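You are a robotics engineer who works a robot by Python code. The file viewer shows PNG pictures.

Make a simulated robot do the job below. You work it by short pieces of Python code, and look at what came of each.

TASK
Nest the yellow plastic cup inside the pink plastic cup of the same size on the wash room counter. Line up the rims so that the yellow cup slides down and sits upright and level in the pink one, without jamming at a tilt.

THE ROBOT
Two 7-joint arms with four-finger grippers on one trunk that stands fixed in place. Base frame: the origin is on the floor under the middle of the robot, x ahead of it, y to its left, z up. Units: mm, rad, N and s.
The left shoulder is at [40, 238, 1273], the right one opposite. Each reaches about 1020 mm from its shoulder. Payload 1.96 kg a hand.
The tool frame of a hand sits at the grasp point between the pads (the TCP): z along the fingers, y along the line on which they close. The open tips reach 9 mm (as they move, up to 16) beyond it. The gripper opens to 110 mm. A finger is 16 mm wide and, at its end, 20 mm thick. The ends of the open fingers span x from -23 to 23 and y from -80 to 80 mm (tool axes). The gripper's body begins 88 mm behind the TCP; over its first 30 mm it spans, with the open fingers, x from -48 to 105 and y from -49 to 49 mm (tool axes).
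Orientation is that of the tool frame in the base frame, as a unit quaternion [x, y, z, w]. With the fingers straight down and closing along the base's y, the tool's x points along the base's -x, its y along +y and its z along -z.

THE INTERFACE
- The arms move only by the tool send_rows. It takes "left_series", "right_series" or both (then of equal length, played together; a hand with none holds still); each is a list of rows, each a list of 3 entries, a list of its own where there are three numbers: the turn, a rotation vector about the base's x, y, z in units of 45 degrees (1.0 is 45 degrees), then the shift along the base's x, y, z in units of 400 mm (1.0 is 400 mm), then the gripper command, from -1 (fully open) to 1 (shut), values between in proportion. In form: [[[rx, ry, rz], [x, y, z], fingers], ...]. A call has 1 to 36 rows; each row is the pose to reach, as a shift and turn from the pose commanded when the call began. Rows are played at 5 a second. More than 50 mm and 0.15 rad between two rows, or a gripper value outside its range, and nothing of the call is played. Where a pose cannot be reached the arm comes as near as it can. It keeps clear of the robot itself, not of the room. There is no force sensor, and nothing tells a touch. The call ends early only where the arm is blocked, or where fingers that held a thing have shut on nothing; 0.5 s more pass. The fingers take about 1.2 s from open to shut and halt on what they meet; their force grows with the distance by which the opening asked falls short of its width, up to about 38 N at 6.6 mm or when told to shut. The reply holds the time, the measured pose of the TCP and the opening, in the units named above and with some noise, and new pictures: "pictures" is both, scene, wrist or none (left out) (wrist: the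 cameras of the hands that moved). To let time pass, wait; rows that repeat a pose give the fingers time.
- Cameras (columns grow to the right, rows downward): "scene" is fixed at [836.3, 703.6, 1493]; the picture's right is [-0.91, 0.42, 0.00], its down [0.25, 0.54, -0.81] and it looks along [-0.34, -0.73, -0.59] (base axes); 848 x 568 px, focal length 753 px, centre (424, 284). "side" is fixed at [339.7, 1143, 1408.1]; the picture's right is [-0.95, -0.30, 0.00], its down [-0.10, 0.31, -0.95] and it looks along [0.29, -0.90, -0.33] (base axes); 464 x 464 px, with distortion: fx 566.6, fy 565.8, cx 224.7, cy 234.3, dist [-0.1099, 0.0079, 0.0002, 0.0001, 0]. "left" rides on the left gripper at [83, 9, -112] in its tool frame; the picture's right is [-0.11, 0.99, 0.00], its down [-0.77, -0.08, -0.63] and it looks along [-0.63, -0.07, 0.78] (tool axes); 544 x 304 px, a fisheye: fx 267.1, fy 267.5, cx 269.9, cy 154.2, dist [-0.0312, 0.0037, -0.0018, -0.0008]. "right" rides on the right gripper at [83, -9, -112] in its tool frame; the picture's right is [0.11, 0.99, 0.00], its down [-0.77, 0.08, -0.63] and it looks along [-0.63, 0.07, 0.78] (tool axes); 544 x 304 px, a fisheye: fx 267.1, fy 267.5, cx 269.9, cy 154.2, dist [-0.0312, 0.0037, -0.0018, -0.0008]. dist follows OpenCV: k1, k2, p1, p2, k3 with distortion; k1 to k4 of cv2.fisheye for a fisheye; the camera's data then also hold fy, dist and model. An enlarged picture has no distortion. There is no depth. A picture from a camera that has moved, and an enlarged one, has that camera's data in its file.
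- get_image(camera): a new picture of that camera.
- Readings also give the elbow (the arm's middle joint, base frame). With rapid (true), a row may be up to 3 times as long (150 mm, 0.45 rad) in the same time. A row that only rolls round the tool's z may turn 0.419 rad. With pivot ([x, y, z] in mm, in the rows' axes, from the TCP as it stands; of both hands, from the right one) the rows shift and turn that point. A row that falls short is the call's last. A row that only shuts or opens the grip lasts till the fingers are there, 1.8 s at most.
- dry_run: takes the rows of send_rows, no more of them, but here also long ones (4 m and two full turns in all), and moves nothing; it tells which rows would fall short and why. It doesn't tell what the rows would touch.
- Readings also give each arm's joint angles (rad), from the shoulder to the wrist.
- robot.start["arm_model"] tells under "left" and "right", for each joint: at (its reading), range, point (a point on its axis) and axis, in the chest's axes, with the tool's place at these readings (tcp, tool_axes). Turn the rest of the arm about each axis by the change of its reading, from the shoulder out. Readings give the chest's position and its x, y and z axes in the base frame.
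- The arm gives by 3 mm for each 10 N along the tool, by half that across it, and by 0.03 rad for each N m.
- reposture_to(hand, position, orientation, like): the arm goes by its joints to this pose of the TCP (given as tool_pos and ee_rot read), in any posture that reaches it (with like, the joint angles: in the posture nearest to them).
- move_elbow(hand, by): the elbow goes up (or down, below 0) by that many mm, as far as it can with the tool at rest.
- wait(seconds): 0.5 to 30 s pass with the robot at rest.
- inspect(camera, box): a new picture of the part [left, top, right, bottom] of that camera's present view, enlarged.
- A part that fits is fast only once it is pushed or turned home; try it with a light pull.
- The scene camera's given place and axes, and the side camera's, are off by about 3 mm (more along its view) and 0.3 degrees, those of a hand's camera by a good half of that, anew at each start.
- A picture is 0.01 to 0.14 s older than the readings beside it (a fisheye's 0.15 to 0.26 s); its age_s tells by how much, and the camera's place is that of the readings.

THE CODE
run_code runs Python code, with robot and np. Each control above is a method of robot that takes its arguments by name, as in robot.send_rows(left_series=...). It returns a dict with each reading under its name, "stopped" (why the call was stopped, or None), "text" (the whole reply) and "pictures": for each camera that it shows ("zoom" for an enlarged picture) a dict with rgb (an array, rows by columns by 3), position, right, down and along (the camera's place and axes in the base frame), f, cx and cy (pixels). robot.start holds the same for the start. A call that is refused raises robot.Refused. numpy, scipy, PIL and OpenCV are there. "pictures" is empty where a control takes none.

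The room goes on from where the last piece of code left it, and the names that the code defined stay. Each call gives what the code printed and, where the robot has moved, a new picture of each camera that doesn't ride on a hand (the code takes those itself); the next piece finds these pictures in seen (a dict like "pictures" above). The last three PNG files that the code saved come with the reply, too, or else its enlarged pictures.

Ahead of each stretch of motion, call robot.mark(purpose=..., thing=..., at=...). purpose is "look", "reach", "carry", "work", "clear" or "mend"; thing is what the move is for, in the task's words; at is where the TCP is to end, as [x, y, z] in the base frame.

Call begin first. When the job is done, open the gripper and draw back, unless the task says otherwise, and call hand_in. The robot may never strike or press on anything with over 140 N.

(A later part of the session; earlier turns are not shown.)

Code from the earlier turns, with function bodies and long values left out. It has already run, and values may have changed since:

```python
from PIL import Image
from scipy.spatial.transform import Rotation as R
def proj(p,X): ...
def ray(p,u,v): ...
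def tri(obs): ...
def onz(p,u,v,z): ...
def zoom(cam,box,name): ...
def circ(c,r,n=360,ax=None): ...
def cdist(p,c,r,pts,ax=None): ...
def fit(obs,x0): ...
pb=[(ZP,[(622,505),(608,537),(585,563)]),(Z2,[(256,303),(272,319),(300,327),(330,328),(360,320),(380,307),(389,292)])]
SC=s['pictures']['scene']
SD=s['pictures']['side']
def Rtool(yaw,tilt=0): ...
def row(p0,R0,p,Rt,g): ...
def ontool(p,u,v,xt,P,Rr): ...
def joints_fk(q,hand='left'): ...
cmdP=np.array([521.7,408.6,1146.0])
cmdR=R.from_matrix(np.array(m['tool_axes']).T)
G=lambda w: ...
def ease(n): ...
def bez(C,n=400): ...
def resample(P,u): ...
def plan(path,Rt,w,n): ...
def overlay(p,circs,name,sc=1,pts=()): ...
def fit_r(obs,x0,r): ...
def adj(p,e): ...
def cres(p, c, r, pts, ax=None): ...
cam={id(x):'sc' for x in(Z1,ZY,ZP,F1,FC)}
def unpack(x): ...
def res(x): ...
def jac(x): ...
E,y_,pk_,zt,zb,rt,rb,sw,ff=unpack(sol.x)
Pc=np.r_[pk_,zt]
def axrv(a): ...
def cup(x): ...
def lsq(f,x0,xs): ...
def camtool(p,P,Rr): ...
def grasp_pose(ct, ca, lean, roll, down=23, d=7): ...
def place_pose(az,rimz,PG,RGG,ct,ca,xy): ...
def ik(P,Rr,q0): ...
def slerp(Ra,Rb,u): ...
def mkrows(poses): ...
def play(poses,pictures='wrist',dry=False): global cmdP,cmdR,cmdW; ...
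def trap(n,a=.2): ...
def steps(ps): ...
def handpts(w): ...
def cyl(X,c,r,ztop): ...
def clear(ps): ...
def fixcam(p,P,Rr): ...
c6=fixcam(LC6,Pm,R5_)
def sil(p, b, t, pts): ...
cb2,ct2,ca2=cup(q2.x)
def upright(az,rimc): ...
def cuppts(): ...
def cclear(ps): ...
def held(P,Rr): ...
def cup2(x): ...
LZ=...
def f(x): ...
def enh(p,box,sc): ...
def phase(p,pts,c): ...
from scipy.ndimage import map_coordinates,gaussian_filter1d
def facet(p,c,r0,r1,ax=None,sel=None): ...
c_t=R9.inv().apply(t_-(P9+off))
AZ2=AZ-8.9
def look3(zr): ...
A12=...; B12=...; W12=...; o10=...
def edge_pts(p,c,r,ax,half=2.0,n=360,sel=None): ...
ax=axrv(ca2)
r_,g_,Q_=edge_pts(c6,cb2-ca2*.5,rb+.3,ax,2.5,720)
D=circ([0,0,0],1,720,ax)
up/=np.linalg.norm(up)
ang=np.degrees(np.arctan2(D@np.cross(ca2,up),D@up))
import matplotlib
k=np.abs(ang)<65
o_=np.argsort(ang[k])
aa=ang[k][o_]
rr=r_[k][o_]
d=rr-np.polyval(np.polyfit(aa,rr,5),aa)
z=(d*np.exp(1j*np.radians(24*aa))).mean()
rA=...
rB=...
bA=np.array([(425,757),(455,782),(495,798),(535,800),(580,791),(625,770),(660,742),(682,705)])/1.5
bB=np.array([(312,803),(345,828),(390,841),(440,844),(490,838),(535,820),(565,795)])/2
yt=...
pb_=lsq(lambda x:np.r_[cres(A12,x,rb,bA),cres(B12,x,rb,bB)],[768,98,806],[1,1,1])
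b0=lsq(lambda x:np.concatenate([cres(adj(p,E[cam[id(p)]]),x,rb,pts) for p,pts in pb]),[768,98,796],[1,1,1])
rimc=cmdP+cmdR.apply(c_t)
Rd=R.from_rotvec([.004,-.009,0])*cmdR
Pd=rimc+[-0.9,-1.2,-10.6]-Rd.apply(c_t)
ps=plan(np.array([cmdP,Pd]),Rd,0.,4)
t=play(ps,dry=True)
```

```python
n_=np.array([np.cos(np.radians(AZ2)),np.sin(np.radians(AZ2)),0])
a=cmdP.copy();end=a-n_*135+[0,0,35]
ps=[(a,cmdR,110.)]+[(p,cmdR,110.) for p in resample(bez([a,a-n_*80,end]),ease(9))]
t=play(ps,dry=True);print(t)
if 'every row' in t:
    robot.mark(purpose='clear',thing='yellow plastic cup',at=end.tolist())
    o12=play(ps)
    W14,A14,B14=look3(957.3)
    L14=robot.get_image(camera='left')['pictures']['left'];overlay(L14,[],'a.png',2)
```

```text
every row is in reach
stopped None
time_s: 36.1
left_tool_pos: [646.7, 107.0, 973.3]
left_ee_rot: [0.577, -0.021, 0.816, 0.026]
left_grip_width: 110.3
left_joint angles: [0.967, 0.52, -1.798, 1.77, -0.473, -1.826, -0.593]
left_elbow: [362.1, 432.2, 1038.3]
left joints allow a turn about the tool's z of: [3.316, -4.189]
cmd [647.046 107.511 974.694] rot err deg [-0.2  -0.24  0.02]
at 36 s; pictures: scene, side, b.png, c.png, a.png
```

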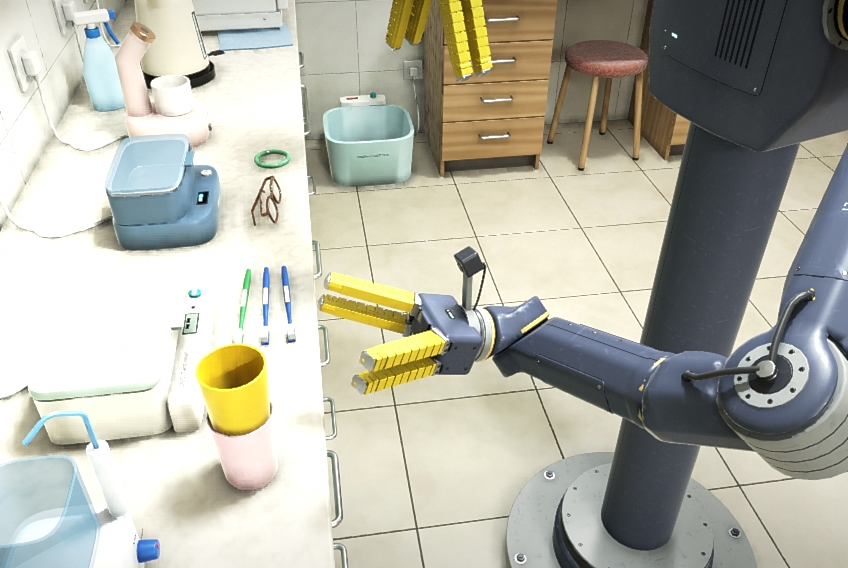

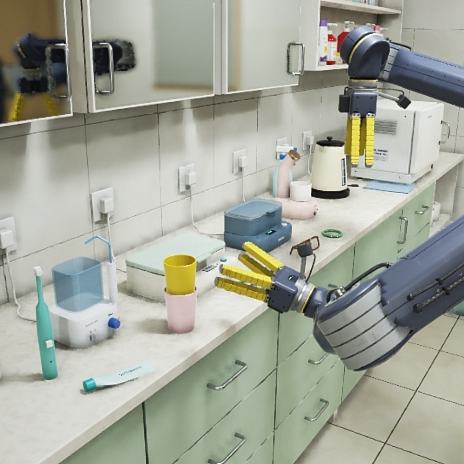

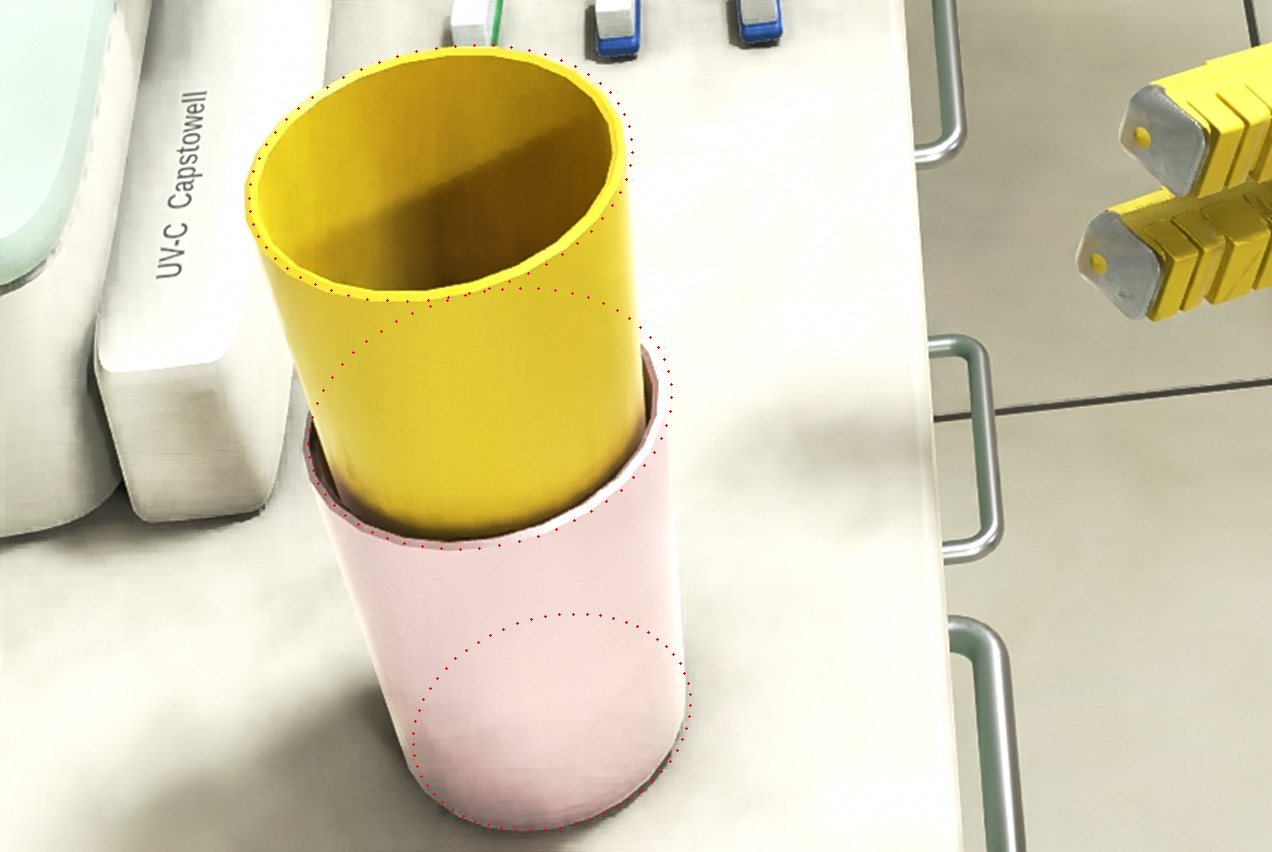

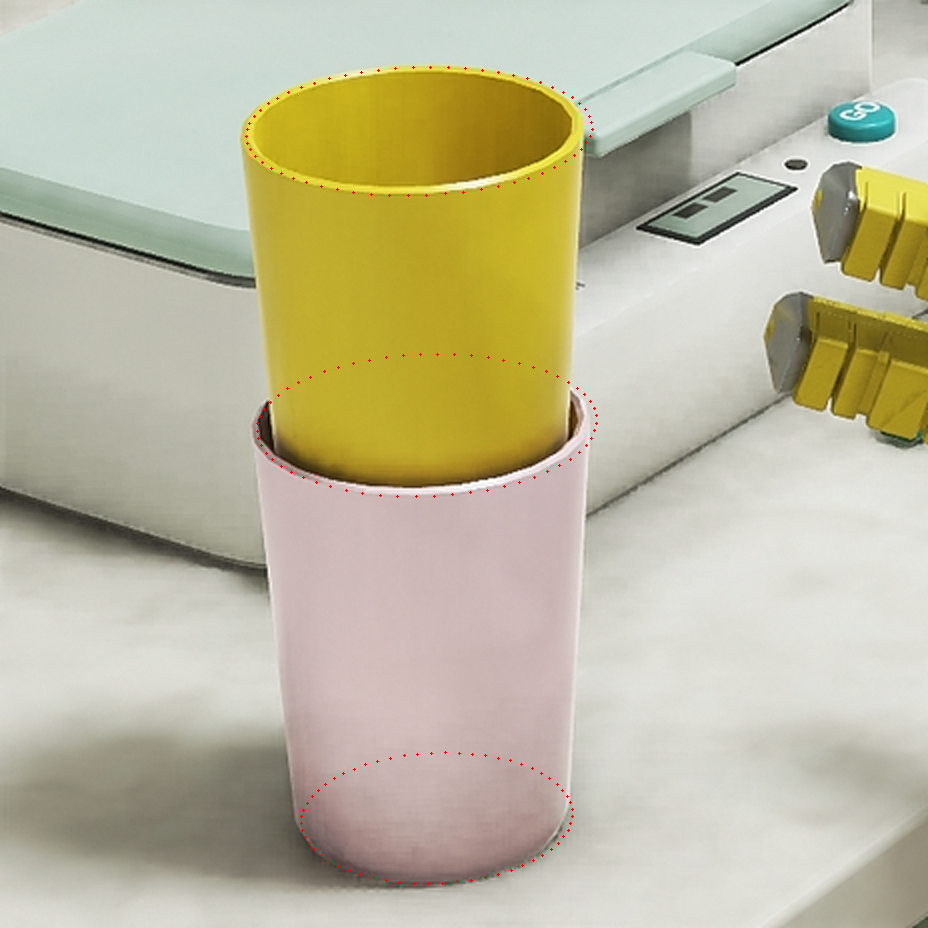

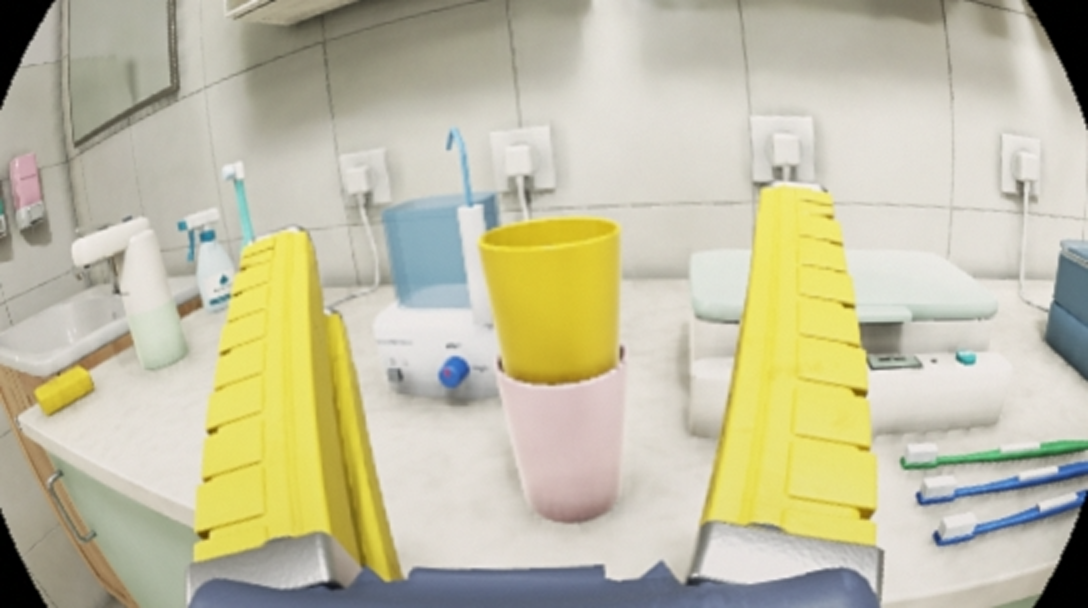

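```python
rA=np.array([(245,200),(252,155),(283,115),(345,72),(405,52),(470,46),(535,53),(585,74),(617,106),(627,146),(613,195),(572,245),(510,283),(450,300),(380,302),(315,288),(268,255)])/1.5
rB=np.array([(241,134),(258,104),(305,81),(365,68),(440,66),(510,75),(562,96),(584,125),(568,156),(512,183),(442,194),(372,194),(312,185),(265,165)])/2
pA=np.array([(304,445),(308,478),(335,515),(385,542),(440,550),(505,543),(570,520),(625,482),(657,438)])/1.5
pB=np.array([(252,430),(262,455),(310,483),(370,495),(440,496),(510,483),(565,457),(588,425)])/2
yt=lsq(lambda x:np.r_[cres(A14,x[:3],rt,rA,axrv([x[3],x[4],1])),cres(B14,x[:3],rt,rB,axrv([x[3],x[4],1]))],[768,98,957,0,0],[1,1,1,.01,.01])
pt_=lsq(lambda x:np.r_[cres(A14,x,rt,pA),cres(B14,x,rt,pB)],Pc,[1,1,1])
print('yellow rim',yt.x[:3],'tilt deg',np.degrees(np.hypot(*yt.x[3:])),'pink rim',pt_.x)
now=robot.get_image(camera='side')['pictures']['side']['rgb'];nows=robot.get_image(camera='scene')['pictures']['scene']['rgb']
Image.fromarray(np.hstack([SD['rgb'][220:420,20:220],now[220:420,20:220]])).resize((1600,800),Image.BICUBIC).save('a.png')
Image.fromarray(np.hstack([SC['rgb'][:,:340],nows[:,:340]])).resize((1020,852),Image.BICUBIC).save('b.png')
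```

```text
yellow rim [768.949  98.62  957.488] tilt deg 0.7192697665764523 pink rim [769.2    98.309 889.791]
at 36 s; pictures: a.png, b.png
```

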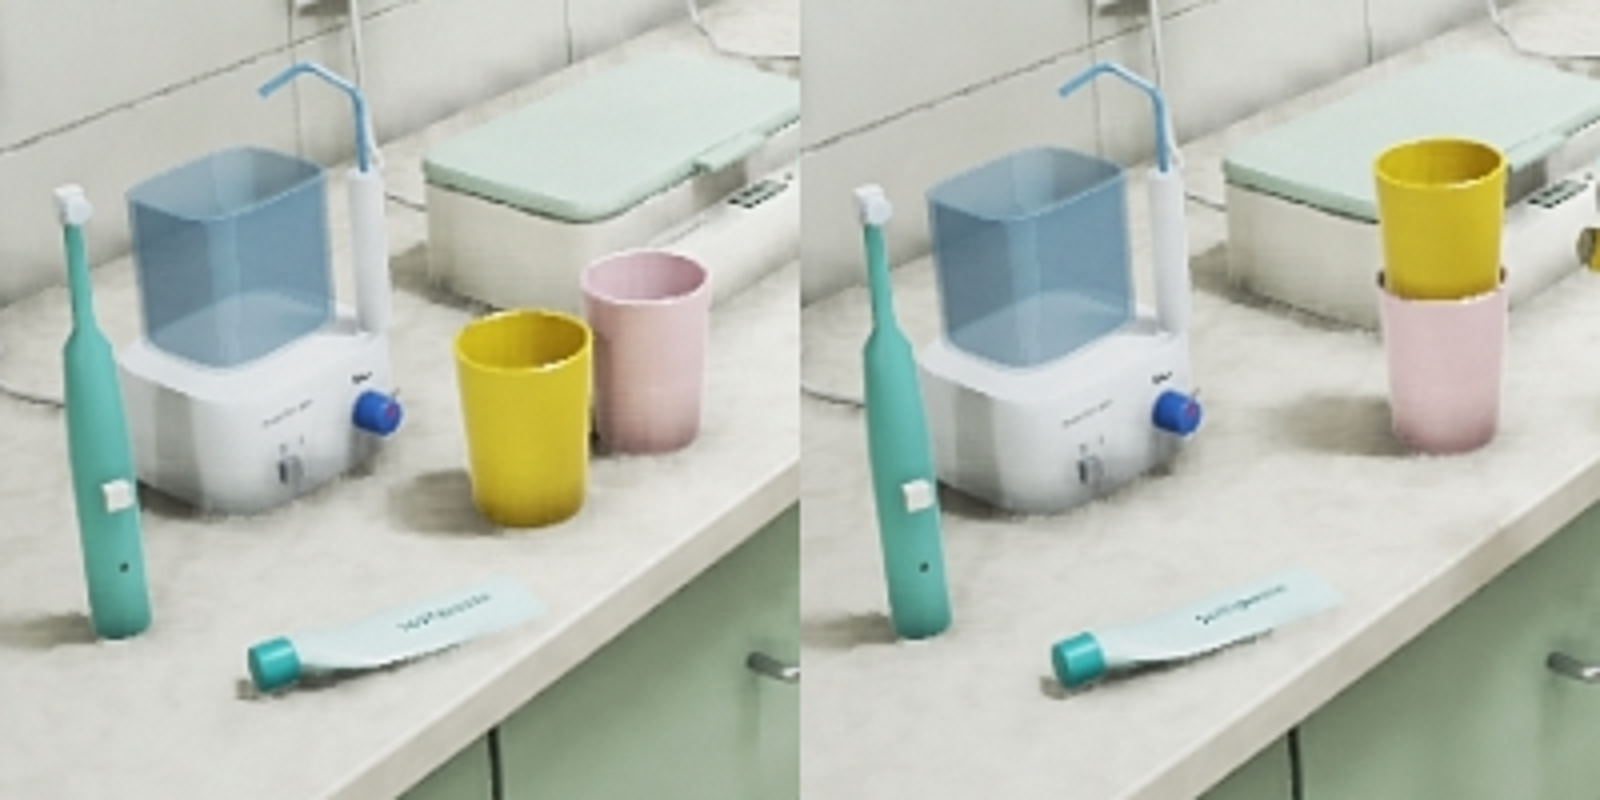

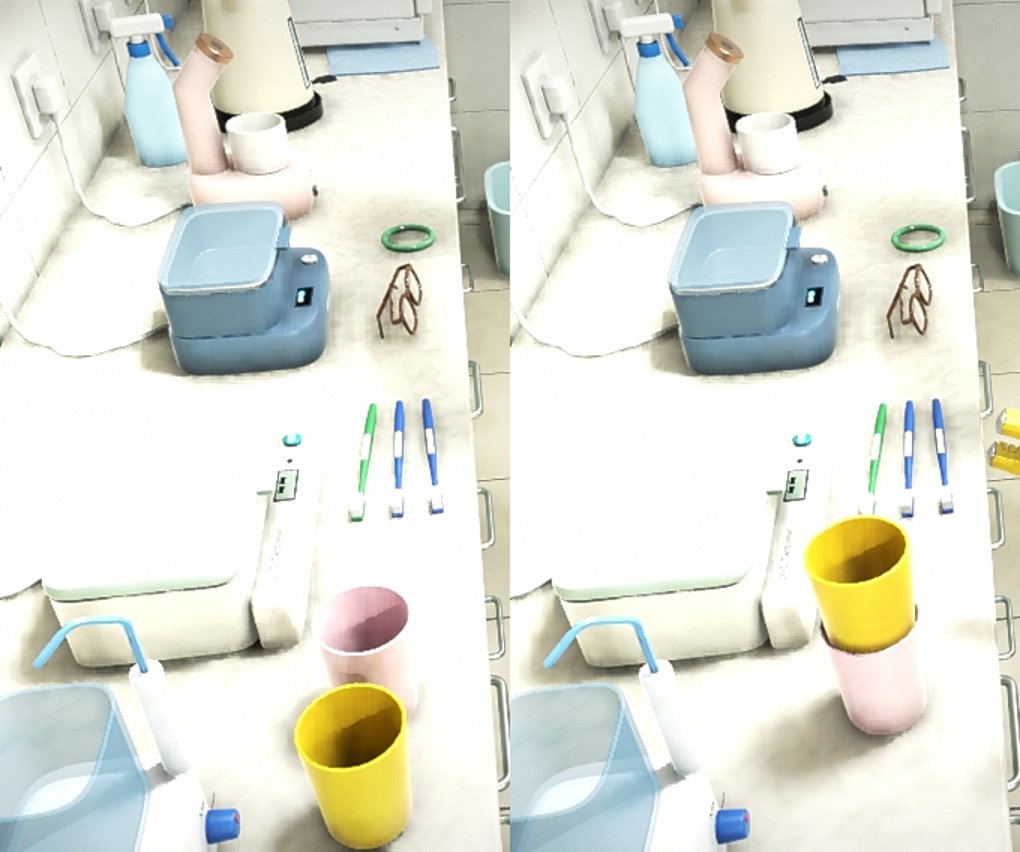

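Request:
hand_in()

```text
Handed in.
```

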